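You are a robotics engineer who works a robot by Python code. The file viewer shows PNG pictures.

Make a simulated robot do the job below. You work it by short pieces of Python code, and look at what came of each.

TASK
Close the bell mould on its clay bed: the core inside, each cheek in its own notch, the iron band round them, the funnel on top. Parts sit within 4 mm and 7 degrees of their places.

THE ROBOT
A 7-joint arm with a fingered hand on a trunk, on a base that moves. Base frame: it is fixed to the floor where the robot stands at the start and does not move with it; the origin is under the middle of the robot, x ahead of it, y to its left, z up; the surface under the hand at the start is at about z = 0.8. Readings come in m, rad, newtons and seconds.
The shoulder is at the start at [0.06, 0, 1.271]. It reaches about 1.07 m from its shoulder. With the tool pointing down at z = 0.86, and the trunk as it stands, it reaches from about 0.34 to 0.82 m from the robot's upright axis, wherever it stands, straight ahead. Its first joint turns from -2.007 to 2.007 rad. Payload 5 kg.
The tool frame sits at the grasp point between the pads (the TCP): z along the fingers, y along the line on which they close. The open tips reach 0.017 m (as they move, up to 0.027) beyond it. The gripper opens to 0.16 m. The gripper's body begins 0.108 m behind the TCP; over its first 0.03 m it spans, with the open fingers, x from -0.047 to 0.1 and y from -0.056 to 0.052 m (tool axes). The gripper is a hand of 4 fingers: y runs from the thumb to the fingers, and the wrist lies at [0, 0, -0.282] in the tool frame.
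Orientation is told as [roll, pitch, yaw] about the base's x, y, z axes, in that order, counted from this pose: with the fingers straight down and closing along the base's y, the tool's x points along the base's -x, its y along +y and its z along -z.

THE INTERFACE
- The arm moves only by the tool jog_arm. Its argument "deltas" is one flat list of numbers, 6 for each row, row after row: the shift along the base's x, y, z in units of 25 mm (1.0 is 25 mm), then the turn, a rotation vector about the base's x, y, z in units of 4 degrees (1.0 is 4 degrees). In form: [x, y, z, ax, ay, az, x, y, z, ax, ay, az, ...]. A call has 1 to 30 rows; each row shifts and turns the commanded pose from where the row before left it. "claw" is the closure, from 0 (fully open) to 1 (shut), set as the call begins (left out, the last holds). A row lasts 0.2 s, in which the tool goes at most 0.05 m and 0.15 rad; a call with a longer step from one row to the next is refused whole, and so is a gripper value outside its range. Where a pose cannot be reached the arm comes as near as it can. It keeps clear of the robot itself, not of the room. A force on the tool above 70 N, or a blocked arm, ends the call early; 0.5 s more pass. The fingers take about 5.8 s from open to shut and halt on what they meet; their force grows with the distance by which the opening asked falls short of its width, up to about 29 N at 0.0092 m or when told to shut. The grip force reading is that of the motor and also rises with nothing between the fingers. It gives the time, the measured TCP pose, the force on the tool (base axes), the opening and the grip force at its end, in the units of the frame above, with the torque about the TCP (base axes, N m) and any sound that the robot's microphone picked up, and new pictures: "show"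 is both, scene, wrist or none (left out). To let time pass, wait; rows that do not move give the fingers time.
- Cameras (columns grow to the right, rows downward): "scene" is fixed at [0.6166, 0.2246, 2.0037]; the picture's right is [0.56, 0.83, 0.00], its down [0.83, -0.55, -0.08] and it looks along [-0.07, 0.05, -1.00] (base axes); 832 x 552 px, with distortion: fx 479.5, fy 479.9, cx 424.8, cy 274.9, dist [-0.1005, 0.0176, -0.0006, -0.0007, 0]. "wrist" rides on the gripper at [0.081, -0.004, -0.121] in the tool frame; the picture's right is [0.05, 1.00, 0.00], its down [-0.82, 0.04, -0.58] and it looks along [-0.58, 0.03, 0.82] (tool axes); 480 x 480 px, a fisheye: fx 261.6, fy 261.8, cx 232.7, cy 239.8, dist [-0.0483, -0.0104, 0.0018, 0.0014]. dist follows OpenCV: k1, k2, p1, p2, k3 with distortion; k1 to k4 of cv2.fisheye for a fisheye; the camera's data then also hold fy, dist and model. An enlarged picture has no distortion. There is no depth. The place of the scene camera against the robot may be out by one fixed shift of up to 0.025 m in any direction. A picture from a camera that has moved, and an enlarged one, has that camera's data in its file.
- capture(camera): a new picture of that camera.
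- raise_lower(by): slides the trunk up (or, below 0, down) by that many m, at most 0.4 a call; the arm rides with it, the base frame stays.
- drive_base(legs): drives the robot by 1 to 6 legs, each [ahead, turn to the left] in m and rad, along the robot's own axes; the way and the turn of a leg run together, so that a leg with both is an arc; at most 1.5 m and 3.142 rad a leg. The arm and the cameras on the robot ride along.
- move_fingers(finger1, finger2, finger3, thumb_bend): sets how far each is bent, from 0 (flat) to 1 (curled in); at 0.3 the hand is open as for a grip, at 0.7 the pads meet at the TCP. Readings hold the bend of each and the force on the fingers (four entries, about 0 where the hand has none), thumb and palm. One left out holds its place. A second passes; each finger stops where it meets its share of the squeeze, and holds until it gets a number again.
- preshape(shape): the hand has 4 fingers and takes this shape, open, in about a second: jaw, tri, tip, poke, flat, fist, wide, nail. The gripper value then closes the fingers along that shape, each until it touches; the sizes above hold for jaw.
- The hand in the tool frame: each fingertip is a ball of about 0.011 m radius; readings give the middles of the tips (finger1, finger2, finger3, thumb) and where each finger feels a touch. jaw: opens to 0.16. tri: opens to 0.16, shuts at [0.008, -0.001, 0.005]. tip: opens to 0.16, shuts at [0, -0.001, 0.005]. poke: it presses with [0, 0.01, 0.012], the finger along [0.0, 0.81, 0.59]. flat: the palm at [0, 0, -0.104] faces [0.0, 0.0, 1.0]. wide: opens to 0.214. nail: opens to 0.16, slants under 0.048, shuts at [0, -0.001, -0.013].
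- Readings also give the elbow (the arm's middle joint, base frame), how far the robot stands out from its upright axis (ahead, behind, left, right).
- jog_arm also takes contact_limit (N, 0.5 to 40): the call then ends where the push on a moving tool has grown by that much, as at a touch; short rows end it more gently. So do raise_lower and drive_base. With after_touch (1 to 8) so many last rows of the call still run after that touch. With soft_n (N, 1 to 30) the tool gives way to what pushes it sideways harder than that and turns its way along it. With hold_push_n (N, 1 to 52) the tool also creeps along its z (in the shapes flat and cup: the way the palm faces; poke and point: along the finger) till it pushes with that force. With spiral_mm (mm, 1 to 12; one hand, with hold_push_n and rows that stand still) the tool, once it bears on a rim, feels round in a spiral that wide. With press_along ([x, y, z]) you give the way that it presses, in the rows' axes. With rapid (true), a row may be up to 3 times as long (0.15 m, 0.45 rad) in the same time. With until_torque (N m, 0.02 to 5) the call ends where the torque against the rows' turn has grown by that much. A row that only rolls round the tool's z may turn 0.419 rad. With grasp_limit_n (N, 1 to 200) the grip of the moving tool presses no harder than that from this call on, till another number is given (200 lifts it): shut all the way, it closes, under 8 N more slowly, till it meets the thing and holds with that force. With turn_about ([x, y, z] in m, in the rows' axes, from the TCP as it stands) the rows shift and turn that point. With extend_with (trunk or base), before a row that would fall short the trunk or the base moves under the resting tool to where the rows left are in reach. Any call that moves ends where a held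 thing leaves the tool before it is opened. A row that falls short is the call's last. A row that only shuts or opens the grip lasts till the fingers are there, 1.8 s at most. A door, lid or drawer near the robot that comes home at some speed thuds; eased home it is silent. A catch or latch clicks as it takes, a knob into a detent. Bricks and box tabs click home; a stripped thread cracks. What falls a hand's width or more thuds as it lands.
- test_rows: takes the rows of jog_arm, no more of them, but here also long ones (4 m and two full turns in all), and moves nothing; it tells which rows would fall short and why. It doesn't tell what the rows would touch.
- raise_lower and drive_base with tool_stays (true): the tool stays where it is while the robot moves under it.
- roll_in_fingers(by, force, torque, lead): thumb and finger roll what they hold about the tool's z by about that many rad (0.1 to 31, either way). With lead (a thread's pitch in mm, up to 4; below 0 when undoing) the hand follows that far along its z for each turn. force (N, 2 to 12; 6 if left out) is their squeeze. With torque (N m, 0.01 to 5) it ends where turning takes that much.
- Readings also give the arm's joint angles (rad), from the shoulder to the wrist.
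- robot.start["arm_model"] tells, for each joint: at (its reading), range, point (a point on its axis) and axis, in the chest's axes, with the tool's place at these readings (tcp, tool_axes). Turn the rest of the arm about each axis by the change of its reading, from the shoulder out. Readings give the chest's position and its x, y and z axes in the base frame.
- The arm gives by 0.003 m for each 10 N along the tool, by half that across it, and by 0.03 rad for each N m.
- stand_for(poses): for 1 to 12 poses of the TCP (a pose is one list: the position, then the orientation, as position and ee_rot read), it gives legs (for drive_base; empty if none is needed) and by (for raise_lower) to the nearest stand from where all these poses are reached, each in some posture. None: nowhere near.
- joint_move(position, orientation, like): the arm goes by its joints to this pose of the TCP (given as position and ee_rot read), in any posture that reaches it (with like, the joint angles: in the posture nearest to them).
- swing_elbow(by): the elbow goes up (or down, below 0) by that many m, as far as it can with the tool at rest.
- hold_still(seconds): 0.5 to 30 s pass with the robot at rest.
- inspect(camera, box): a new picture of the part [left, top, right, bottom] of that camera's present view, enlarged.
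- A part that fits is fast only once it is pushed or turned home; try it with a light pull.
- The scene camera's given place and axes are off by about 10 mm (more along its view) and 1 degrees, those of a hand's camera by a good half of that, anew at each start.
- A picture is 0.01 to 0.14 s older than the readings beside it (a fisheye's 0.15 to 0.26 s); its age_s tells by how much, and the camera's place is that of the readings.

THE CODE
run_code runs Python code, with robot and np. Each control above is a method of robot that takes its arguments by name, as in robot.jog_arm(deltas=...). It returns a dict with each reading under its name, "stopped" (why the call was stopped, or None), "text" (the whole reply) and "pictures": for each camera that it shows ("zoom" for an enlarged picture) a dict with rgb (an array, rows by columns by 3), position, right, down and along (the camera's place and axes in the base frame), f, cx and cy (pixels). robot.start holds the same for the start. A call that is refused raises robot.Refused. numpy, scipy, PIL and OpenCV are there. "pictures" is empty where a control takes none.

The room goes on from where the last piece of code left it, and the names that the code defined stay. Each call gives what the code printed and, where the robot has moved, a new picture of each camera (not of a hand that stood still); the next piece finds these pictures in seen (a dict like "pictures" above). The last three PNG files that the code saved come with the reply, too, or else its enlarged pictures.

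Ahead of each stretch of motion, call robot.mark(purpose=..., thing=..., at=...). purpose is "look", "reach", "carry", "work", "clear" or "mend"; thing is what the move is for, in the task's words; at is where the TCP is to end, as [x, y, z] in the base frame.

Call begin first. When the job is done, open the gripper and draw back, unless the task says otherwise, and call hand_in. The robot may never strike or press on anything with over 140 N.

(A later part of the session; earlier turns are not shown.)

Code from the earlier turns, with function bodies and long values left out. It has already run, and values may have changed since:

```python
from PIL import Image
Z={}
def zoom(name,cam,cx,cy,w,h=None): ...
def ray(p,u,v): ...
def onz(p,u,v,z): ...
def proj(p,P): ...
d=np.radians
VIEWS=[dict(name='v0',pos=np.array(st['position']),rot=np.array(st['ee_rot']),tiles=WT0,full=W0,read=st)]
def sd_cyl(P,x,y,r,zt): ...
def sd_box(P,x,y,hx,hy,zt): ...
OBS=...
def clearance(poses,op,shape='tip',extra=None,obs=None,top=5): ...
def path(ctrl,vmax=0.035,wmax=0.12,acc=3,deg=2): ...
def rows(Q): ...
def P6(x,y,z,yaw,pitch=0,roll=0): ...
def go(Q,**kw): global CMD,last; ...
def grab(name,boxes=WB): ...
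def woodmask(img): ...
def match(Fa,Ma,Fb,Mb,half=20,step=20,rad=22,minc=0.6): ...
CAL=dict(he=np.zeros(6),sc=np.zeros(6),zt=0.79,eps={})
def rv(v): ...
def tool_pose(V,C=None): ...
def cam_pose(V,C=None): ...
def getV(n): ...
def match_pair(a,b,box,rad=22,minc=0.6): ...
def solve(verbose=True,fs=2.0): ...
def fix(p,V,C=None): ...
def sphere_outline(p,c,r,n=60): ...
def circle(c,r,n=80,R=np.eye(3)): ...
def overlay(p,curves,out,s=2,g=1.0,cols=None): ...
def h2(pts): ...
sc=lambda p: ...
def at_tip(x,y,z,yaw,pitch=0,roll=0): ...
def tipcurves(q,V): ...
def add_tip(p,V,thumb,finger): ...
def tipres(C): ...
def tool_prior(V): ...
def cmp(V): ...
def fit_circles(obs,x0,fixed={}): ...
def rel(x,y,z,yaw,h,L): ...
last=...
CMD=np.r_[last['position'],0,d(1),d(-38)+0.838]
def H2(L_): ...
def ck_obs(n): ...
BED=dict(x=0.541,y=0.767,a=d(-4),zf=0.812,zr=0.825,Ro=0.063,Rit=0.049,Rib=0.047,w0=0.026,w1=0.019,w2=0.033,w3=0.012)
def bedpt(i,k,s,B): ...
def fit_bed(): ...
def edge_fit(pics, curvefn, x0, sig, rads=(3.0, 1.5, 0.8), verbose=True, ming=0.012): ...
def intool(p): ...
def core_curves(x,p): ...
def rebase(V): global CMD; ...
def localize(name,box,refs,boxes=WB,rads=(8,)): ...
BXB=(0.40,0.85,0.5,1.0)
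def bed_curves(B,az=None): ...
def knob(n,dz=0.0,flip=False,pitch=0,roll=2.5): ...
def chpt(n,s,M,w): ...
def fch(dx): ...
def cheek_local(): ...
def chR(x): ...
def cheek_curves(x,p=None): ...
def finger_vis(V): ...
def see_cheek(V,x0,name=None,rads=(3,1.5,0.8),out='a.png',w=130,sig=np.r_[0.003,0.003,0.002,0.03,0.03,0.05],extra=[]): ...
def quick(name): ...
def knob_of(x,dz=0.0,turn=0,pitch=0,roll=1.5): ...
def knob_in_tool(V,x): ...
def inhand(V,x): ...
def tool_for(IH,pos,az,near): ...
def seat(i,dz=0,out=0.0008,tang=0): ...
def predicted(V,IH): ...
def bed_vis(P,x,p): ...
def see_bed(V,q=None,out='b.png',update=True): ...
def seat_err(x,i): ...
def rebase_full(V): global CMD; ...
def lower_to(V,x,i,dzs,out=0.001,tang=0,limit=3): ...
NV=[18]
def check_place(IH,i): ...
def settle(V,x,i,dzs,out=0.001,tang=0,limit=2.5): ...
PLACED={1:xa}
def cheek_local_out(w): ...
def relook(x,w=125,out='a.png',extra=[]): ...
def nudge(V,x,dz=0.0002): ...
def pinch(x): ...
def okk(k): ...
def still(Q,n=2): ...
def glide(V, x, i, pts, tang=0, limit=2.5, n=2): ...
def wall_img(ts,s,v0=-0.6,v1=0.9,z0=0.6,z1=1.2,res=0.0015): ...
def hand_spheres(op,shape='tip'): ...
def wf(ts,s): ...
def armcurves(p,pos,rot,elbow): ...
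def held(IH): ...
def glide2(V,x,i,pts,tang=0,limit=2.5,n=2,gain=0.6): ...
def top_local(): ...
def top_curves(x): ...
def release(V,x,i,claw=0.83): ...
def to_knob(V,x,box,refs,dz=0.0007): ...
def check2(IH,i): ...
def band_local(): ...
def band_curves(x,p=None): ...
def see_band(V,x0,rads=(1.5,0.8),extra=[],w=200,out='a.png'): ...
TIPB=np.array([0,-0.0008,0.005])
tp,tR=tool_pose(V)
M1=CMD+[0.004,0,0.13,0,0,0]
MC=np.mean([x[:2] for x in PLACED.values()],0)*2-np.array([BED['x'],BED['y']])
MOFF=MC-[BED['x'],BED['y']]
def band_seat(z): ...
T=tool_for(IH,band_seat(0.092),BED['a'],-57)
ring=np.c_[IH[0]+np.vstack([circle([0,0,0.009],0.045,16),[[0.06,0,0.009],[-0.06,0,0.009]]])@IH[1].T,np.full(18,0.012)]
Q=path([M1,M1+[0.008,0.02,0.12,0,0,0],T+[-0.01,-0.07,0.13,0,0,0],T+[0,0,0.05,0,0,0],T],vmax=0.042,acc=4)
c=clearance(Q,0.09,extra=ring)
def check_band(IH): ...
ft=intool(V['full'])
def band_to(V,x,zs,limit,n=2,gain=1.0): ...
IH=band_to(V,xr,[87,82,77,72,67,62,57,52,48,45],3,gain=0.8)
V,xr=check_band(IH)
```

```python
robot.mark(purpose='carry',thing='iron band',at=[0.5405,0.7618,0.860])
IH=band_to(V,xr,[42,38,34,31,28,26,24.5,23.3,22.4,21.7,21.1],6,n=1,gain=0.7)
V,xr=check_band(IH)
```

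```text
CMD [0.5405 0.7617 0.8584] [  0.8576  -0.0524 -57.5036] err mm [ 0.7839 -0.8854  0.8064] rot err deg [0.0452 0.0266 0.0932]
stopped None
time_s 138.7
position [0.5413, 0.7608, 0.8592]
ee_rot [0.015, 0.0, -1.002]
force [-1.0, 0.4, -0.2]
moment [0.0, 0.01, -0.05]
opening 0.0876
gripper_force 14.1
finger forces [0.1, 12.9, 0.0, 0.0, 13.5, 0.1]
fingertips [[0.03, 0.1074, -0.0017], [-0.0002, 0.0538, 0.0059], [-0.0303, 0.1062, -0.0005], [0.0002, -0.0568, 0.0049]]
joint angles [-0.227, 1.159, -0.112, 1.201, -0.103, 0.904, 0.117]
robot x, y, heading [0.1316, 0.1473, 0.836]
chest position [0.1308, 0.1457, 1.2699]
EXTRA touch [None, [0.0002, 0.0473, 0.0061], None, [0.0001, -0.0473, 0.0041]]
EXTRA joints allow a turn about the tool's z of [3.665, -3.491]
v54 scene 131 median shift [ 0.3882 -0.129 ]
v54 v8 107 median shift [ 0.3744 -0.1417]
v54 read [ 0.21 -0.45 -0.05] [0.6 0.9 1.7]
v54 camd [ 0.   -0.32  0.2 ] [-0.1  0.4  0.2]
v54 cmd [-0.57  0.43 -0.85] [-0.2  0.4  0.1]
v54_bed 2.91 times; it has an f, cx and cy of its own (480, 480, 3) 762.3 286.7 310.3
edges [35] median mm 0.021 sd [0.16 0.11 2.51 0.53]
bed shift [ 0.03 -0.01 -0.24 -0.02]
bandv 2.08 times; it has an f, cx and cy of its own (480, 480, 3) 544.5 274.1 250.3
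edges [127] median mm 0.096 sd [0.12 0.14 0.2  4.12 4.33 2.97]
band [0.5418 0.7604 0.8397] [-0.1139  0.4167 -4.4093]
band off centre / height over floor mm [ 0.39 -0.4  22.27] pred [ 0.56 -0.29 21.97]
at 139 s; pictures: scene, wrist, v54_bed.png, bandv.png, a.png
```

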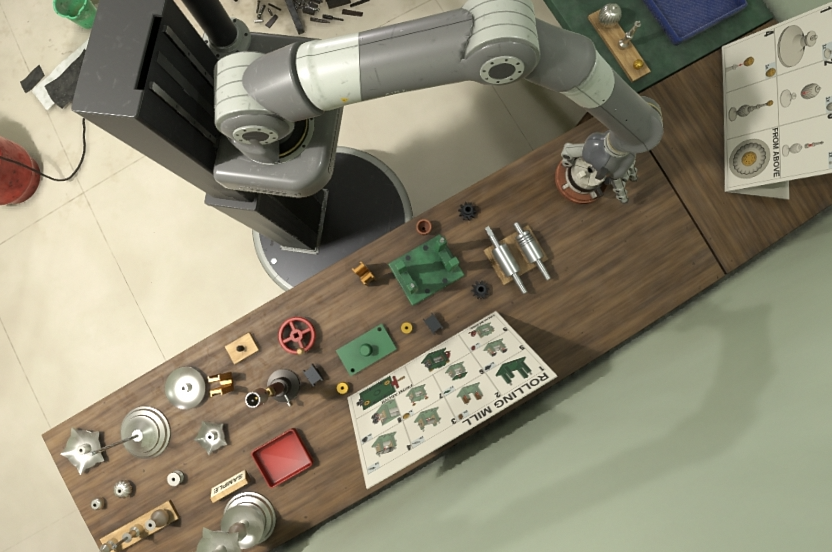

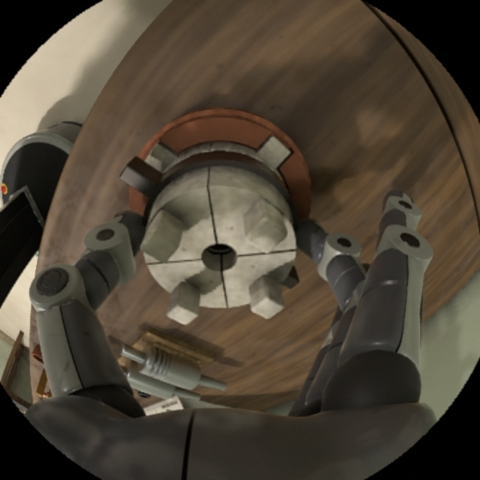

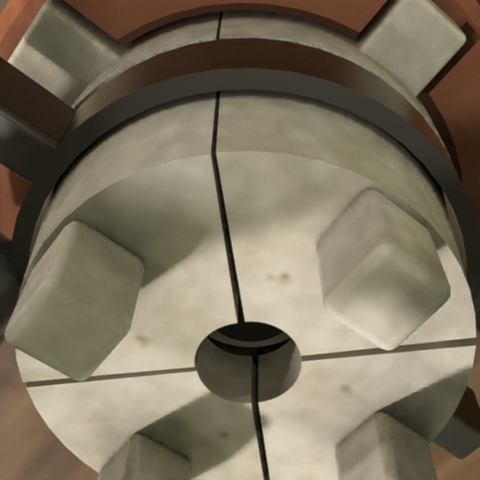

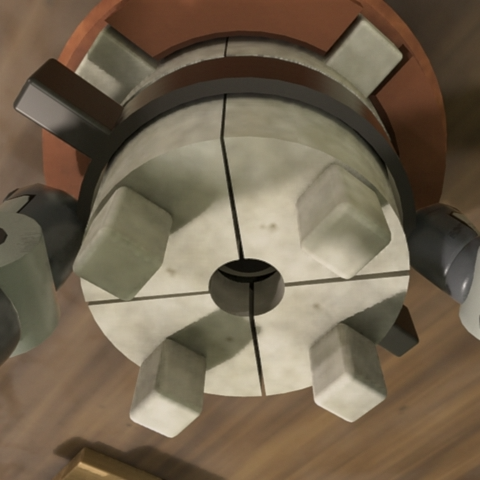

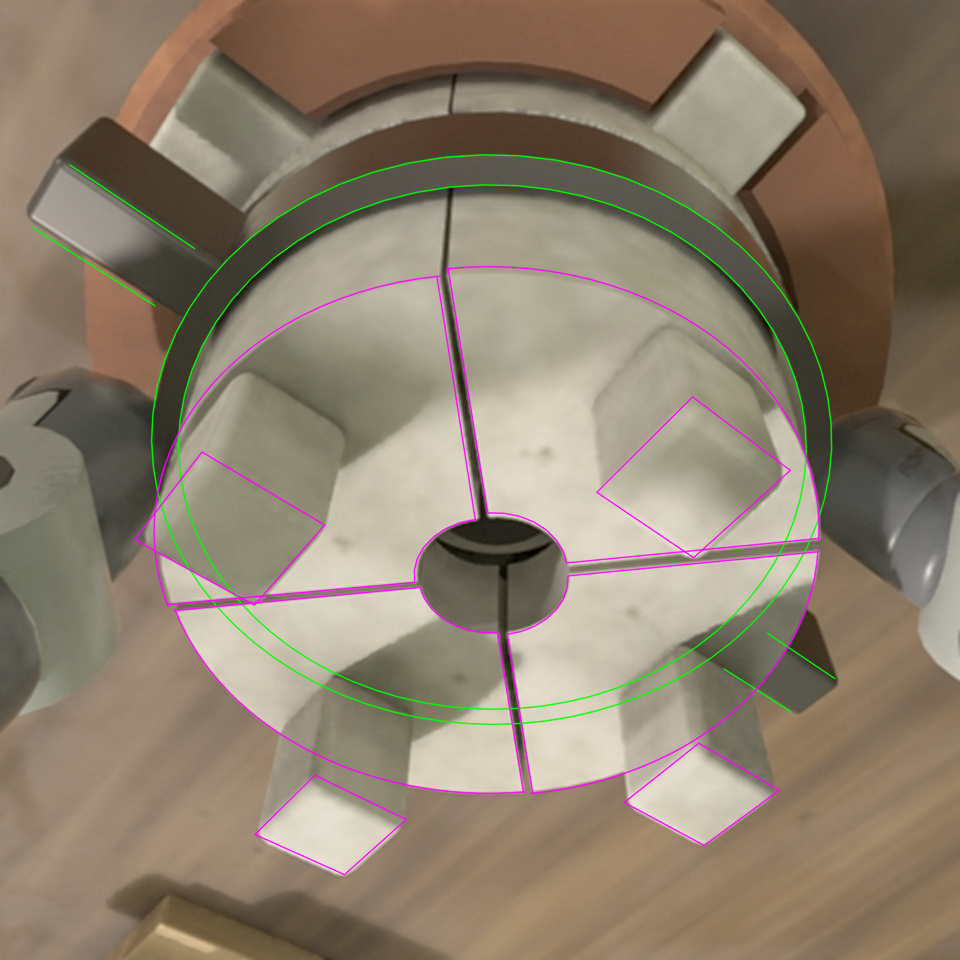

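```python
rebase_full(V)
robot.mark(purpose='clear',thing='iron band',at=(CMD[:3]+[0,0,0.075]).tolist())
go([CMD]+[CMD+[0,0,z,0,0,0] for z in (0.00003,0.00006,0.0001,0.0003,0.002,0.008,0.02,0.038,0.056,0.068,0.075)],claw=0.31)
NV[0]+=1;V=grab('v%d'%NV[0]);V['sig']=np.r_[0.002,0.002,0.01,0.003,0.003,0.003]
match_pair(V['name'],'scene',BXB,8);solve(False);cmp(V)
xr=see_band(V,np.r_[xr[:3],0,0,xr[5]],rads=(1.0,0.7),w=160,out='b.png');print((xr[:3]-band_seat(0))*1000)
uv=proj(fix(V['full'],V),[[0.424,0.351,0.82]])[0];print(uv)
pm=zoom('mill','scene',428,258,130)
FP=[]
for n in ('v0','v39','v35','v12'):
    Vn=getV(n)
    for t_ in Vn['tiles']:
        q=fix(t_,Vn);P=np.array([0.424,0.351,0.82]);uv=proj(q,[P])[0]
        if (P-q['position'])@q['along']>0 and 15<uv[0]<465 and 15<uv[1]<465: FP.append((n,q,uv))
def crop(q,uv,r,s):
    x0,y0=int(uv[0])-r,int(uv[1])-r;o=dict(q);o.pop('om',None)
    o['rgb']=np.array(Image.fromarray(q['rgb']).crop((x0,y0,x0+2*r,y0+2*r)).resize((2*r*s,2*r*s),Image.BICUBIC))
    o['f']=q['f']*s;o['cx']=(q['cx']-x0+0.5)*s-0.5;o['cy']=(q['cy']-y0+0.5)*s-0.5;return o
FC=[crop(q,uv,50,4) for n,q,uv in FP];print([(n,uv) for n,q,uv in FP])
pf=sc(Z['funnel2'])
for z in (0.83,0.84,0.85): print(z,onz(pf,414.5,277.5,z),np.linalg.norm(onz(pf,328,277.5,z)-onz(pf,501,277.5,z))/2)
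c0=onz(pf,414.5,277.5,0.84)
Image.fromarray(np.hstack([overlay(q,[circle(c0,0.0177),circle([*c0[:2],CAL['zt']],0.008)],None,s=1,g=0.7) for q in FC])).save('c.png')
```

```text
CMD [0.5411 0.7613 0.9342] [  0.8854  -0.0554 -57.508 ] err mm [-0.8895  0.0481 -1.7455] rot err deg [0.0327 0.0517 0.0976]
stopped None
time_s 142.3
position [0.5402, 0.7613, 0.9325]
ee_rot [0.015, 0.0, -1.002]
force [-0.6, -0.3, 0.6]
moment [0.0, -0.01, 0.0]
opening 0.1109
gripper_force 0.0
finger forces [0.0, 0.1, 0.0, 0.0, 0.0, 0.0]
fingertips [[0.0299, 0.1251, -0.0155], [0.0005, 0.0652, 0.0074], [-0.03, 0.1253, -0.0156], [0.0007, -0.0681, 0.004]]
joint angles [-0.236, 1.023, -0.124, 1.255, -0.136, 1.0, 0.089]
robot x, y, heading [0.1316, 0.1473, 0.836]
chest position [0.1307, 0.1456, 1.2699]
EXTRA joints allow a turn about the tool's z of [3.665, -3.491]
v55 scene 243 median shift [0.0112 0.8633]
v55 read [-1.15 -0.12  0.9 ] [-1.1  2.   1.3]
v55 camd [-0.54 -0.38  0.95] [ 1.5  1.2 -1.9]
v55 cmd [-0.26 -0.17  2.65] [-1.7  1.1 -0.4]
bandv 2.57 times; it has an f, cx and cy of its own (480, 480, 3) 671.5 281.4 404.4
edges [134] median mm 0.083 sd [0.13 0.14 0.25 5.42 6.05 2.61]
band [0.5419 0.7604 0.8396] [-0.0479  0.2022 -4.2618]
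[ 0.4545 -0.3867 22.235 ]
[ 53.4294 322.4009]
mill 6.31 times; it has an f, cx and cy of its own (550, 832, 3) 3026.0 395.6 385.3
[('v0', array([345.0946, 421.2843])), ('v39', array([423.8799, 157.8967])), ('v39', array([ 17.0054, 211.3184])), ('v35', array([429.6897, 162.519 ])), ('v35', array([ 24.8223, 217.5377])), ('v12', array([301.1252, 149.5289]))]
0.83 [0.4244 0.3495 0.83  ] 0.018150964770768892
0.84 [0.426  0.3483 0.84  ] 0.017994124571079177
0.85 [0.4276 0.3471 0.85  ] 0.017837284371389445
at 142 s; pictures: scene, wrist, bandv.png, b.png, mill.png
```

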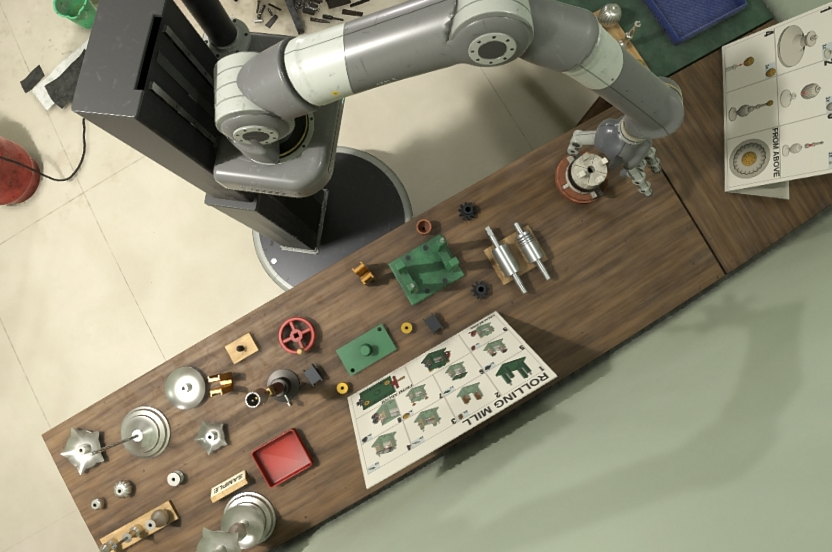

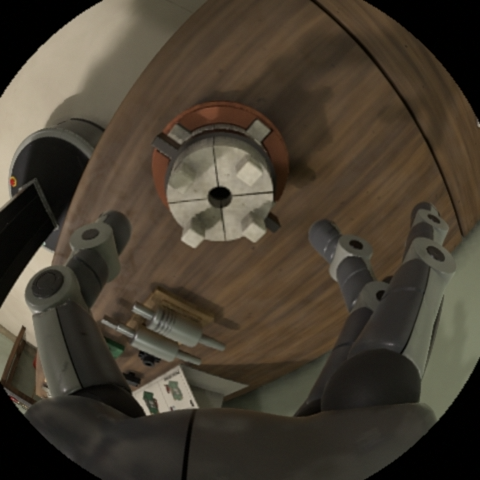

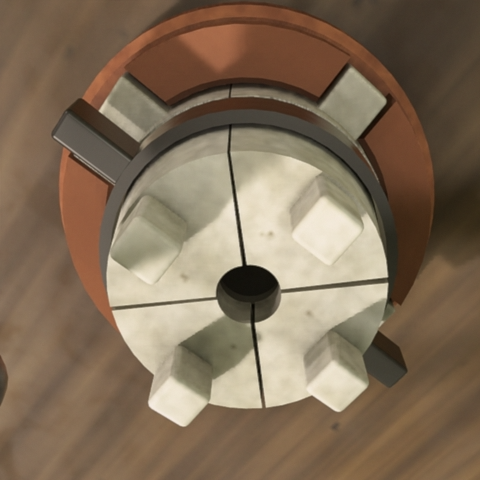

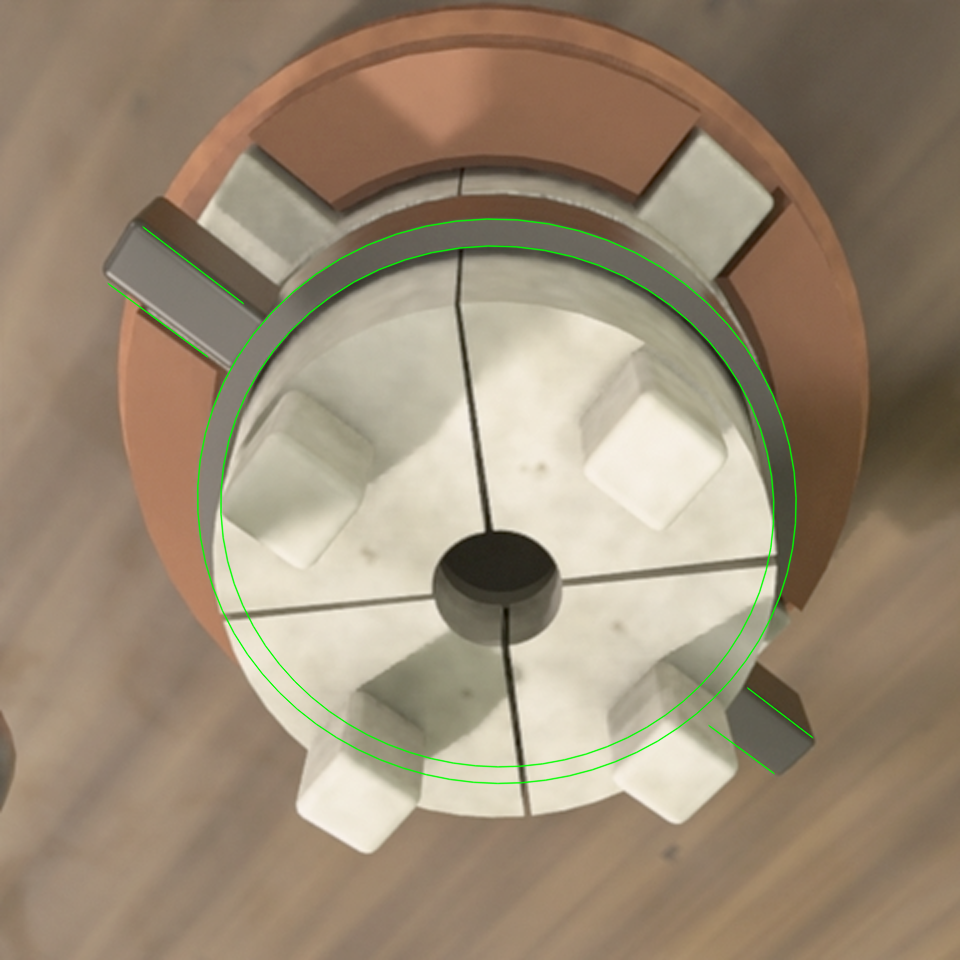

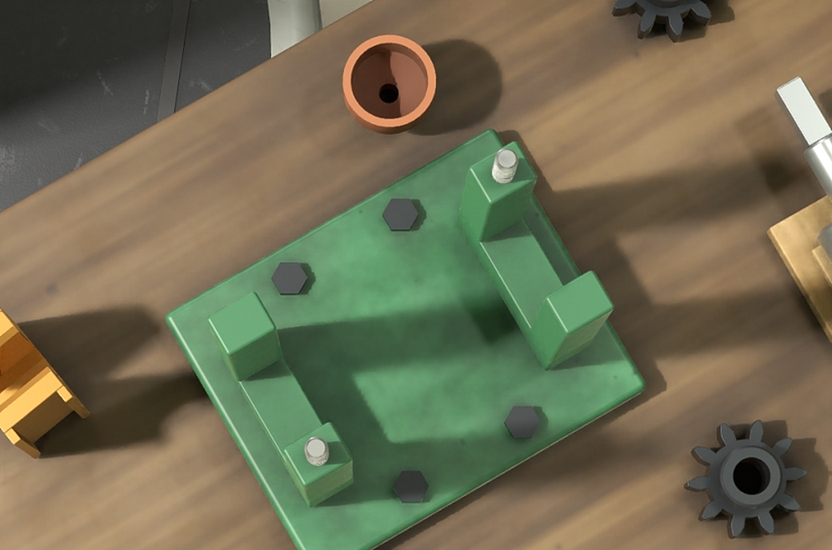

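View /workdir/runs/start0/c.png

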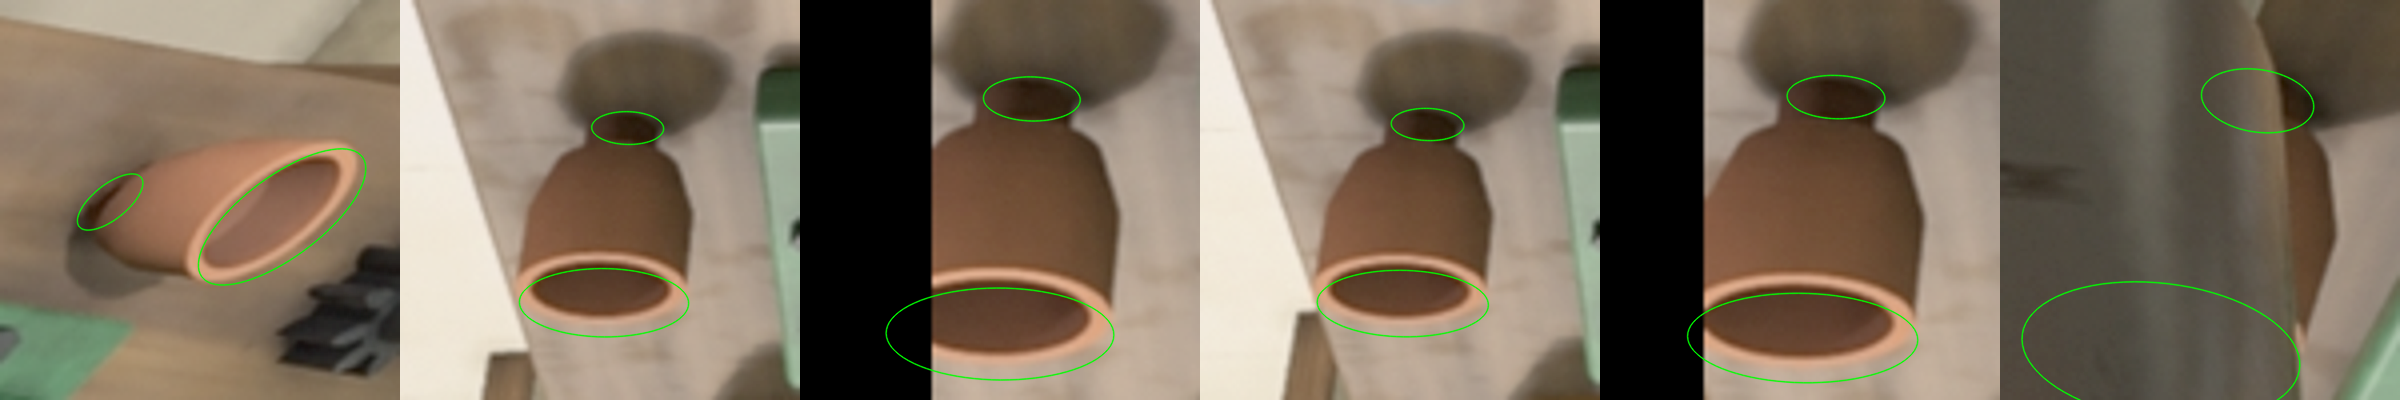

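```python
r=robot.capture(camera='scene');Image.fromarray(r['pictures']['scene']['rgb']).resize((1664,1104)).save('s.png')
p=zoom('fun2','scene',0,0,1) if False else None
uv=proj(sc(r['pictures']['scene']),[[0.4256,0.3486,0.837]])[0];print(uv)
pf2=zoom('fun2','scene',uv[0],uv[1],130)
pf3=zoom('fun3','scene',uv[0]+15,uv[1]+10,260)
```

```text
[423.824  226.7098]
fun2 6.37 times; it has an f, cx and cy of its own (550, 832, 3) 3052.7 427.3 587.6
fun3 3.15 times; it has an f, cx and cy of its own (550, 832, 3) 1512.5 372.6 399.9
at 142 s; pictures: s.png, fun2.png, fun3.png
```

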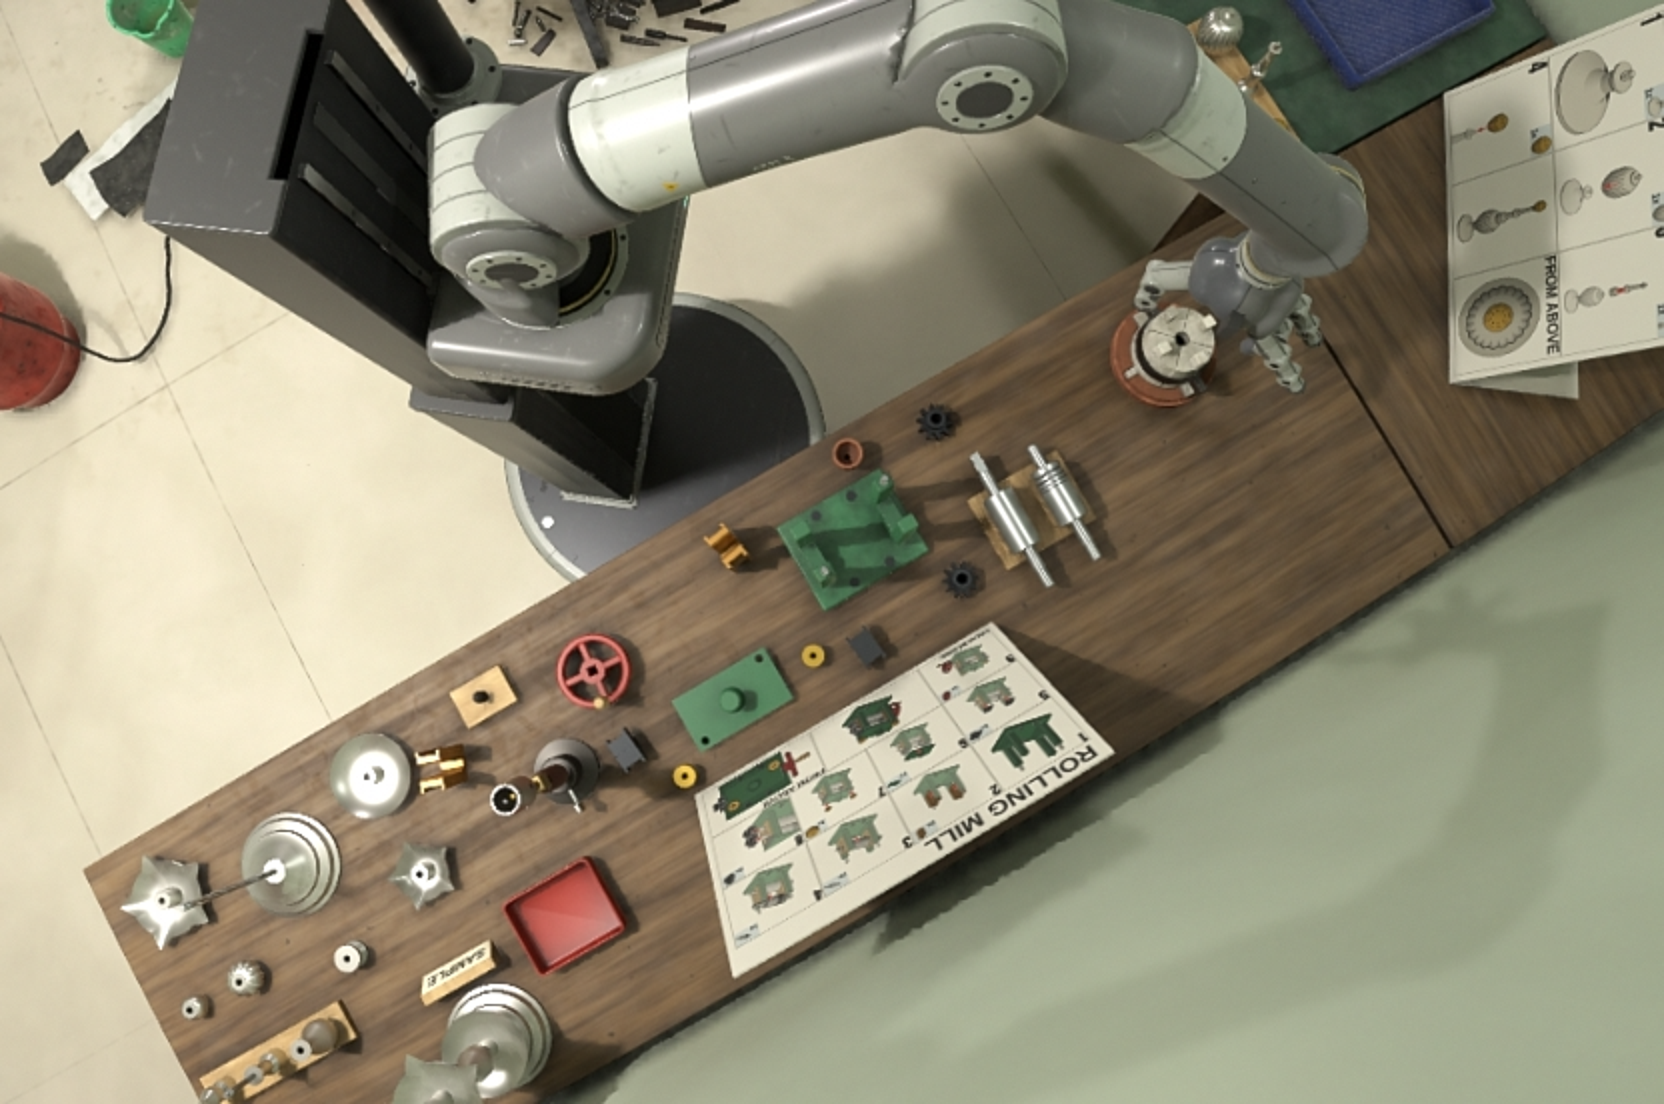

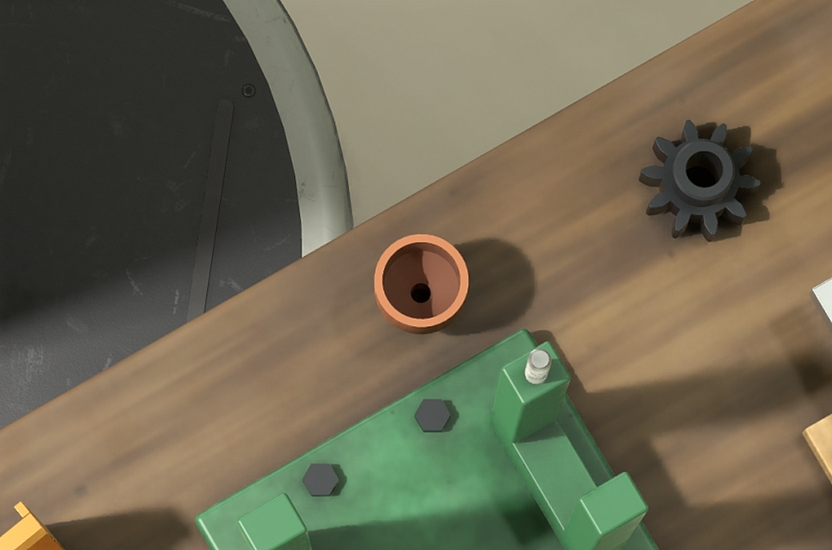

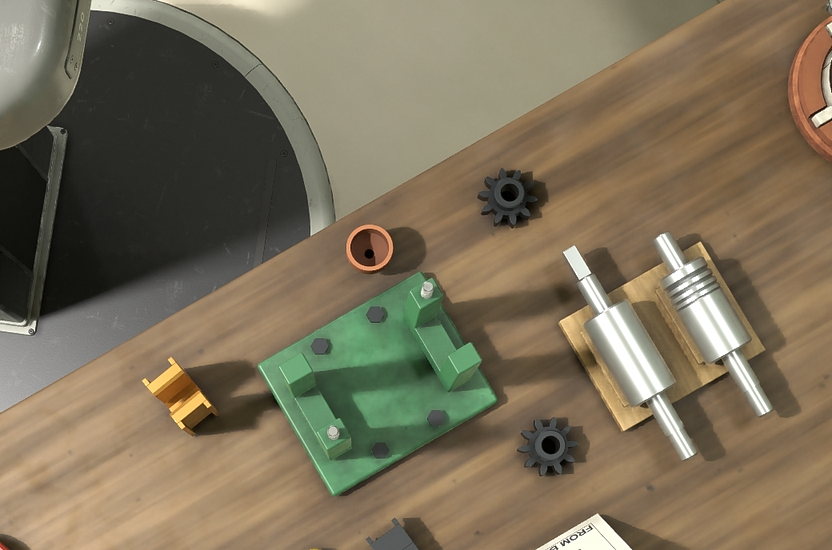

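```python
q=sc(pf2);q3=sc(pf3)
print(q['position'])
print('funnel',onz(q,421.5,280.5,0.837))
for z in (0.89,0.9,0.92,0.94): print(z,[onz(q,u,v,z)[:2].round(4) for u,v in [(502,368),(548,343),(570,377),(524,402)]])
for z in (0.81,0.815): print(z,[onz(q,u,v,z)[:2].round(4) for u,v in [(494,410),(512,443),(525,330),(197,517)]])
Image.fromarray(pf2['rgb'][300:550,440:700]).resize((1300,1250),Image.BICUBIC).save('a.png')
for V in VIEWS:
    f=fix(V['full'],V);P=np.array([0.485,0.35,0.9]);D=P-f['position'];c=D@f['along']/np.linalg.norm(D)
    if c>0.65: print(V['name'],f['position'].round(3),round(np.linalg.norm(D),3),proj(f,[P])[0].round())
```

```text
[0.6102 0.2105 1.9873]
funnel [0.4256 0.3488 0.837 ]
0.89 [array([0.4772, 0.3485]), array([0.479 , 0.3676]), array([0.4939, 0.3671]), array([0.492, 0.348])]
0.9 [array([0.4784, 0.3472]), array([0.4802, 0.3661]), array([0.4949, 0.3657]), array([0.4931, 0.3468])]
0.92 [array([0.4809, 0.3447]), array([0.4826, 0.3633]), array([0.497 , 0.3628]), array([0.4953, 0.3443])]
0.94 [array([0.4833, 0.3422]), array([0.485 , 0.3604]), array([0.4992, 0.36  ]), array([0.4974, 0.3418])]
0.81 [array([0.4795, 0.3466]), array([0.4941, 0.3451]), array([0.4602, 0.3745]), array([0.4494, 0.2275])]
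0.815 [array([0.48 , 0.346]), array([0.4946, 0.3445]), array([0.4608, 0.3738]), array([0.45  , 0.2274])]
v11 [0.439 0.67  1.044] 0.354 [158. 375.]
v12 [0.438 0.669 1.003] 0.338 [156. 402.]
v13 [0.438 0.669 1.003] 0.339 [156. 402.]
v14 [0.446 0.673 1.005] 0.342 [159. 401.]
v15 [0.447 0.673 1.006] 0.342 [160. 401.]
v16 [0.447 0.673 1.031] 0.351 [162. 384.]
v30 [ 0.788 -0.076  1.216] 0.611 [ 99. 303.]
v31 [ 0.809 -0.224  1.04 ] 0.674 [375. 367.]
v32 [ 0.811 -0.223  0.994] 0.666 [380. 383.]
v33 [ 0.81  -0.222  0.995] 0.665 [379. 383.]
v34 [ 0.798 -0.233  1.182] 0.719 [284. 344.]
v35 [0.539 0.825 1.025] 0.494 [201. 387.]
v36 [0.54  0.828 1.02 ] 0.496 [198. 391.]
v37 [0.538 0.828 1.016] 0.495 [199. 393.]
v38 [0.539 0.829 1.01 ] 0.494 [198. 396.]
v39 [0.539 0.828 1.037] 0.5 [199. 384.]
v52 [0.494 0.834 1.052] 0.507 [ 69. 372.]
v55 [0.495 0.832 1.056] 0.507 [ 68. 370.]
at 142 s; pictures: a.png
```

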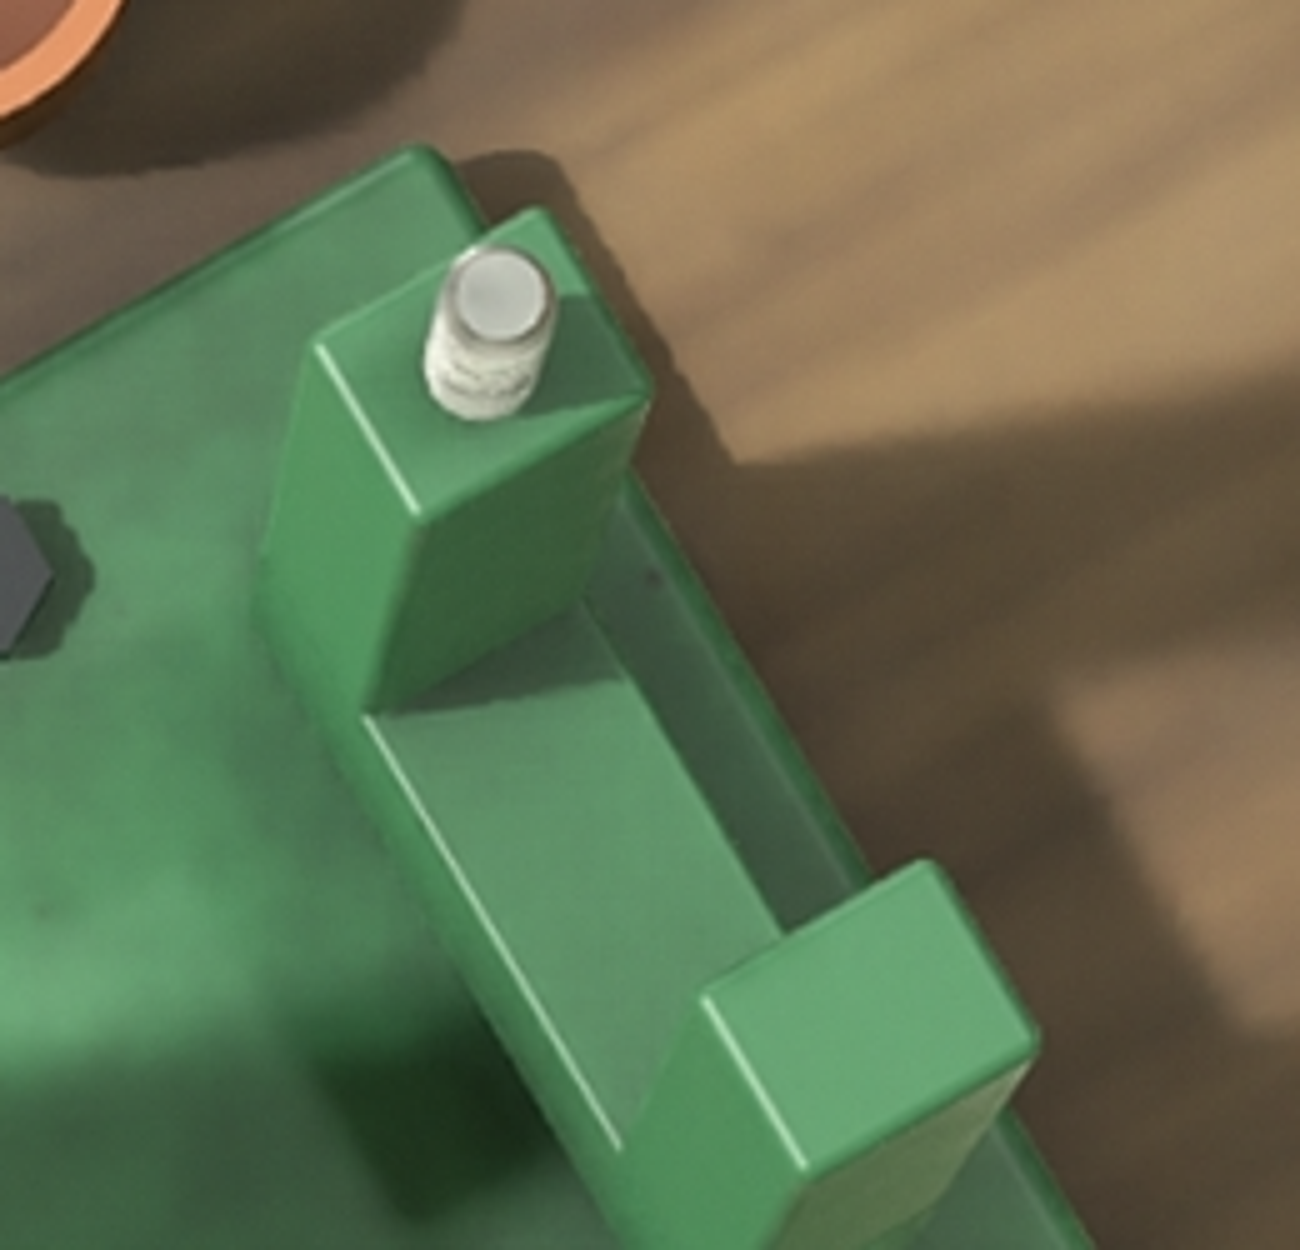

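```python
NV[0]+=1;V=localize('v%d'%NV[0],BXB,['scene','v8'])
f=fix(V['full'],V);uv=proj(f,[[0.46,0.35,0.87]])[0];print(uv)
w=fix(zoom('millw','wrist',uv[0],uv[1],90),V)
cs=[]
for z in (0.92,):
    c=np.array([onz(q,u,v,z) for u,v in [(503,368),(548,342),(570,378),(524,404),(503,368)]]);cs.append(c)
for z in (0.94,0.95,0.96): cs.append(onz(q,540,358.5,z)[None])
cs+= [circle([0.4256,0.3488,0.837],0.018),circle([0.4256,0.3488,CAL['zt']],0.008)]
overlay(w,cs,'a.png',g=0.8)
```

```text
v56 scene 242 median shift [-0.0149  0.9321]
v56 v8 161 median shift [0.0214 1.1495]
v56 read [-1.12 -0.08  0.85] [-1.4  2.   1.2]
v56 camd [-0.5  -0.34  0.9 ] [ 1.2  1.2 -2. ]
v56 cmd [-0.23 -0.13  2.6 ] [-2.   1.1 -0.5]
[ 61.0247 351.5469]
millw 1.80 times; it has an f, cx and cy of its own (480, 480, 3) 470.2 738.3 -93.6
at 142 s; pictures: millw.png, a.png
```

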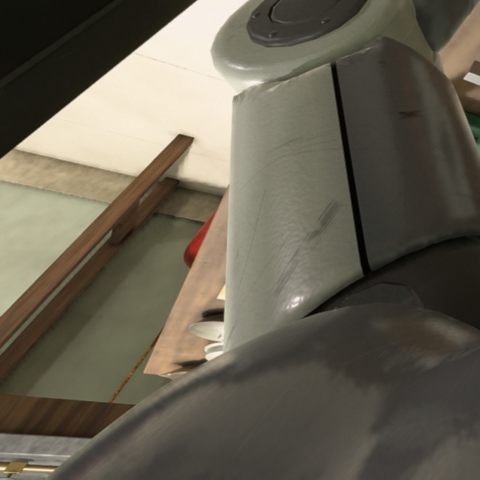

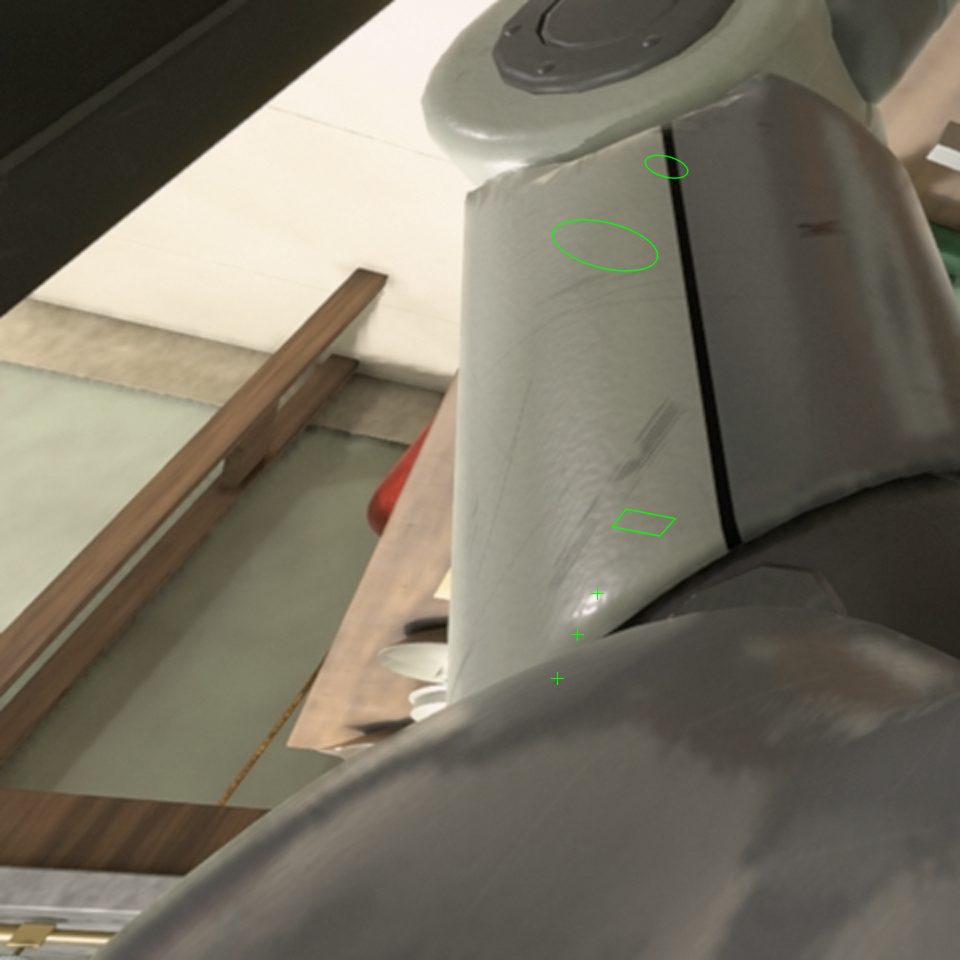

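```python
zt=CAL['zt']
PIL_=[]
for (u,v) in [(426,293),(464,358),(296,368),(334,438)]:
    a=onz(q3,u,v,0.92);PIL_.append(a[:2]);print(a)
gear=onz(q3,508,196,0.82);print('gear',gear, 'orange',onz(q3,180,396,0.82))
OB2={k:v for k,v in OBS.items() if k!='mill'}
for i,a in enumerate(PIL_): OB2['pil%d'%i]=(lambda P,a=a: sd_box(P,a[0],a[1],0.009,0.011,0.935))
for i in (0,3): OB2['stud%d'%i]=(lambda P,a=PIL_[i]: sd_cyl(P,a[0],a[1],0.005,0.963))
mc=np.mean([onz(q3,u,v,0.812) for u,v in [(259,367),(420,272),(497,400),(336,495)]],0);print(mc)
OB2['millbase']=lambda P: sd_box(P,mc[0],mc[1],0.06,0.075,0.818)
OB2['gear']=lambda P: sd_cyl(P,gear[0],gear[1],0.025,0.835)
CURL=np.array([[x,y,z,0.012] for x in (0.03,-0.03) for y,z in ((0.095,0.005),(0.107,0.0),(0.08,-0.025))])
FU=np.array([0.4256,0.3487,0.837])
for yaw in (10,20,30,41,55,70,85,100):
    for pitch in (0,-8,-15):
        g=at_tip(FU[0],FU[1],0.8315,yaw,pitch,1.5)
        print(yaw,pitch,[(k,v[0]) for k,v in clearance([g+np.r_[0,0,h,0,0,0] for h in (0,0.01,0.02,0.04,0.06,0.1)],0.056,extra=CURL,obs=OB2,top=4)])
```

```text
[0.4886 0.3536 0.92  ]
[0.5423 0.3495 0.92  ]
[0.4812 0.2467 0.92  ]
[0.5376 0.2411 0.92  ]
gear [0.4497 0.4641 0.82  ] orange [0.4367 0.1636 0.82  ]
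[0.514  0.2968 0.812 ]
10 0 [('gear', -0.013), ('stud0', 0.0035), ('pil0', 0.0106), ('millbase', 0.014)]
10 -8 [('gear', -0.0089), ('millbase', 0.0139), ('stud0', 0.017), ('pil0', 0.0262)]
10 -15 [('gear', -0.0053), ('millbase', 0.0139), ('stud0', 0.0332), ('pil2', 0.0385)]
20 0 [('gear', -0.0045), ('stud0', 0.0048), ('millbase', 0.0087), ('pil0', 0.0093)]
20 -8 [('gear', -0.0032), ('millbase', 0.0086), ('stud0', 0.0177), ('pil2', 0.0221)]
20 -15 [('gear', -0.0006), ('millbase', 0.0086), ('pil2', 0.027), ('stud0', 0.033)]
30 0 [('stud0', 0.0032), ('millbase', 0.0045), ('pil0', 0.0063), ('gear', 0.0122)]
30 -8 [('millbase', 0.0045), ('gear', 0.013), ('pil2', 0.016), ('stud0', 0.0197)]
30 -15 [('millbase', 0.0045), ('gear', 0.0147), ('pil2', 0.018), ('pil0', 0.0319)]
41 0 [('stud0', -0.0052), ('millbase', 0.0017), ('pil0', 0.0025), ('pil2', 0.0214)]
41 -8 [('millbase', 0.0017), ('stud0', 0.0126), ('pil0', 0.0143), ('pil2', 0.0165)]
41 -15 [('millbase', 0.0017), ('pil2', 0.0139), ('pil0', 0.0245), ('stud0', 0.0284)]
55 0 [('stud0', -0.0119), ('millbase', 0.001), ('pil0', 0.002), ('pil2', 0.0347)]
55 -8 [('millbase', 0.001), ('stud0', 0.0036), ('pil0', 0.009), ('pil2', 0.0271)]
55 -15 [('millbase', 0.001), ('pil0', 0.0152), ('stud0', 0.0189), ('pil2', 0.0207)]
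70 0 [('stud0', -0.0071), ('pil0', -0.0027), ('millbase', 0.001), ('pil1', 0.0275)]
70 -8 [('stud0', -0.0028), ('millbase', 0.001), ('pil0', 0.0031), ('pil2', 0.0246)]
70 -15 [('millbase', 0.001), ('pil0', 0.0053), ('stud0', 0.0091), ('pil2', 0.0176)]
85 0 [('pil0', -0.0166), ('stud0', -0.0103), ('millbase', 0.001), ('pil1', 0.0211)]
85 -8 [('pil0', -0.01), ('stud0', -0.003), ('millbase', 0.001), ('pil1', 0.0221)]
85 -15 [('pil0', -0.0067), ('millbase', 0.001), ('stud0', 0.0012), ('pil2', 0.01)]
100 0 [('pil0', -0.0207), ('stud0', -0.0146), ('millbase', 0.001), ('pil1', 0.0233)]
100 -8 [('pil0', -0.0241), ('stud0', -0.0193), ('millbase', 0.001), ('pil2', 0.0106)]
100 -15 [('pil0', -0.0199), ('stud0', -0.0134), ('millbase', 0.001), ('pil2', 0.0022)]
at 142 s; pictures: none, as the robot has not moved
```

```python
OB2['millbase']=lambda P: sd_box(P,mc[0],mc[1],0.06,0.075,0.813)
OB2['funnel']=lambda P: sd_cyl(P,FU[0],FU[1],0.018,0.837)
hov=at_tip(FU[0],FU[1],0.865,32,-12,1.5)
c1=CMD+np.r_[-0.01,-0.015,0.07,0,0,d(5)]
c2=P6(0.46,0.58,1.01,0,-6,1.2)
c3=P6(0.415,0.36,0.99,32,-12,1.5)
Qf=still(path([CMD,c1,c2,c3,hov],vmax=0.035,wmax=0.13),2);print(len(Qf))
print(clearance(Qf[:8],0.11,obs=OB2));print(clearance(Qf[6:],0.056,obs=OB2,top=7))
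t=robot.test_rows(deltas=rows(np.vstack([Qf[:-2],at_tip(FU[0],FU[1],0.829,32,-12,1.5)])));print(t['text'])
print(last['text'])
```

```text
22
[('core', (0.0284, 0, [0.0, -0.066, 0.004])), ('rolls', (0.1338, 7, [0.0, -0.066, 0.004])), ('gear', (0.1748, 7, [0.0, -0.066, 0.004])), ('pil0', (0.2058, 7, [0.0, -0.066, 0.004])), ('stud0', (0.2061, 7, [0.0, -0.066, 0.004]))]
[('pil2', (0.016, 15, [0.0, -0.069, -0.06])), ('funnel', (0.0224, 13, [0.0, -0.039, 0.004])), ('pil0', (0.0259, 10, [0.0, -0.039, 0.004])), ('stud0', (0.0291, 9, [0.0, -0.041, -0.002])), ('millbase', (0.0403, 15, [0.0, -0.039, 0.004])), ('gear', (0.0614, 13, [-0.03, 0.124, -0.014])), ('pil3', (0.0671, 13, [0.0, -0.069, -0.06]))]
would fall short: row 14, 15, 16, 17 (row 14: joint 4 at its end (1 is at the shoulder); short by 0.011 m and 0.035 rad; the last pose is in reach with the trunk moved by 0.05 m; with extend_with the robot looks for a place from which the rows are in reach)
fingertips at the last pose, as now bent (base frame): [[0.329, 0.436, 0.844], [0.39, 0.405, 0.828], [0.379, 0.467, 0.857], [0.461, 0.292, 0.828]]
time_s: 142.3
position: [0.5402, 0.7613, 0.9325]
ee_rot: [0.015, 0.0, -1.002]
force: [-0.6, -0.3, 0.6]
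moment: [0.0, -0.01, 0.0]
opening: 0.1109
gripper_force: 0.0
shape: tip
bend: [0.02, 0.42, 0.01, 0.43]
finger forces: [0.0, 0.1, 0.0, 0.0, 0.0, 0.0]
fingertips: [[0.0299, 0.1251, -0.0155], [0.0005, 0.0652, 0.0074], [-0.03, 0.1253, -0.0156], [0.0007, -0.0681, 0.004]]
joint angles: [-0.236, 1.023, -0.124, 1.255, -0.136, 1.0, 0.089]
elbow: [0.3426, 0.4965, 1.4379]
joints allow a turn about the tool's z of: [3.665, -3.491]
trunk travel left (down, up): [-0.88, 0.11]
robot x, y, heading: [0.1316, 0.1473, 0.836]
stands out: [0.876, 0.302, 0.345, 0.345]
chest position: [0.1307, 0.1456, 1.2699]
chest axes: [[0.6692, 0.7431, 0.0], [-0.7431, 0.6692, -0.0001], [-0.0001, 0.0001, 1.0]]
at 142 s; pictures: scene, wrist
```

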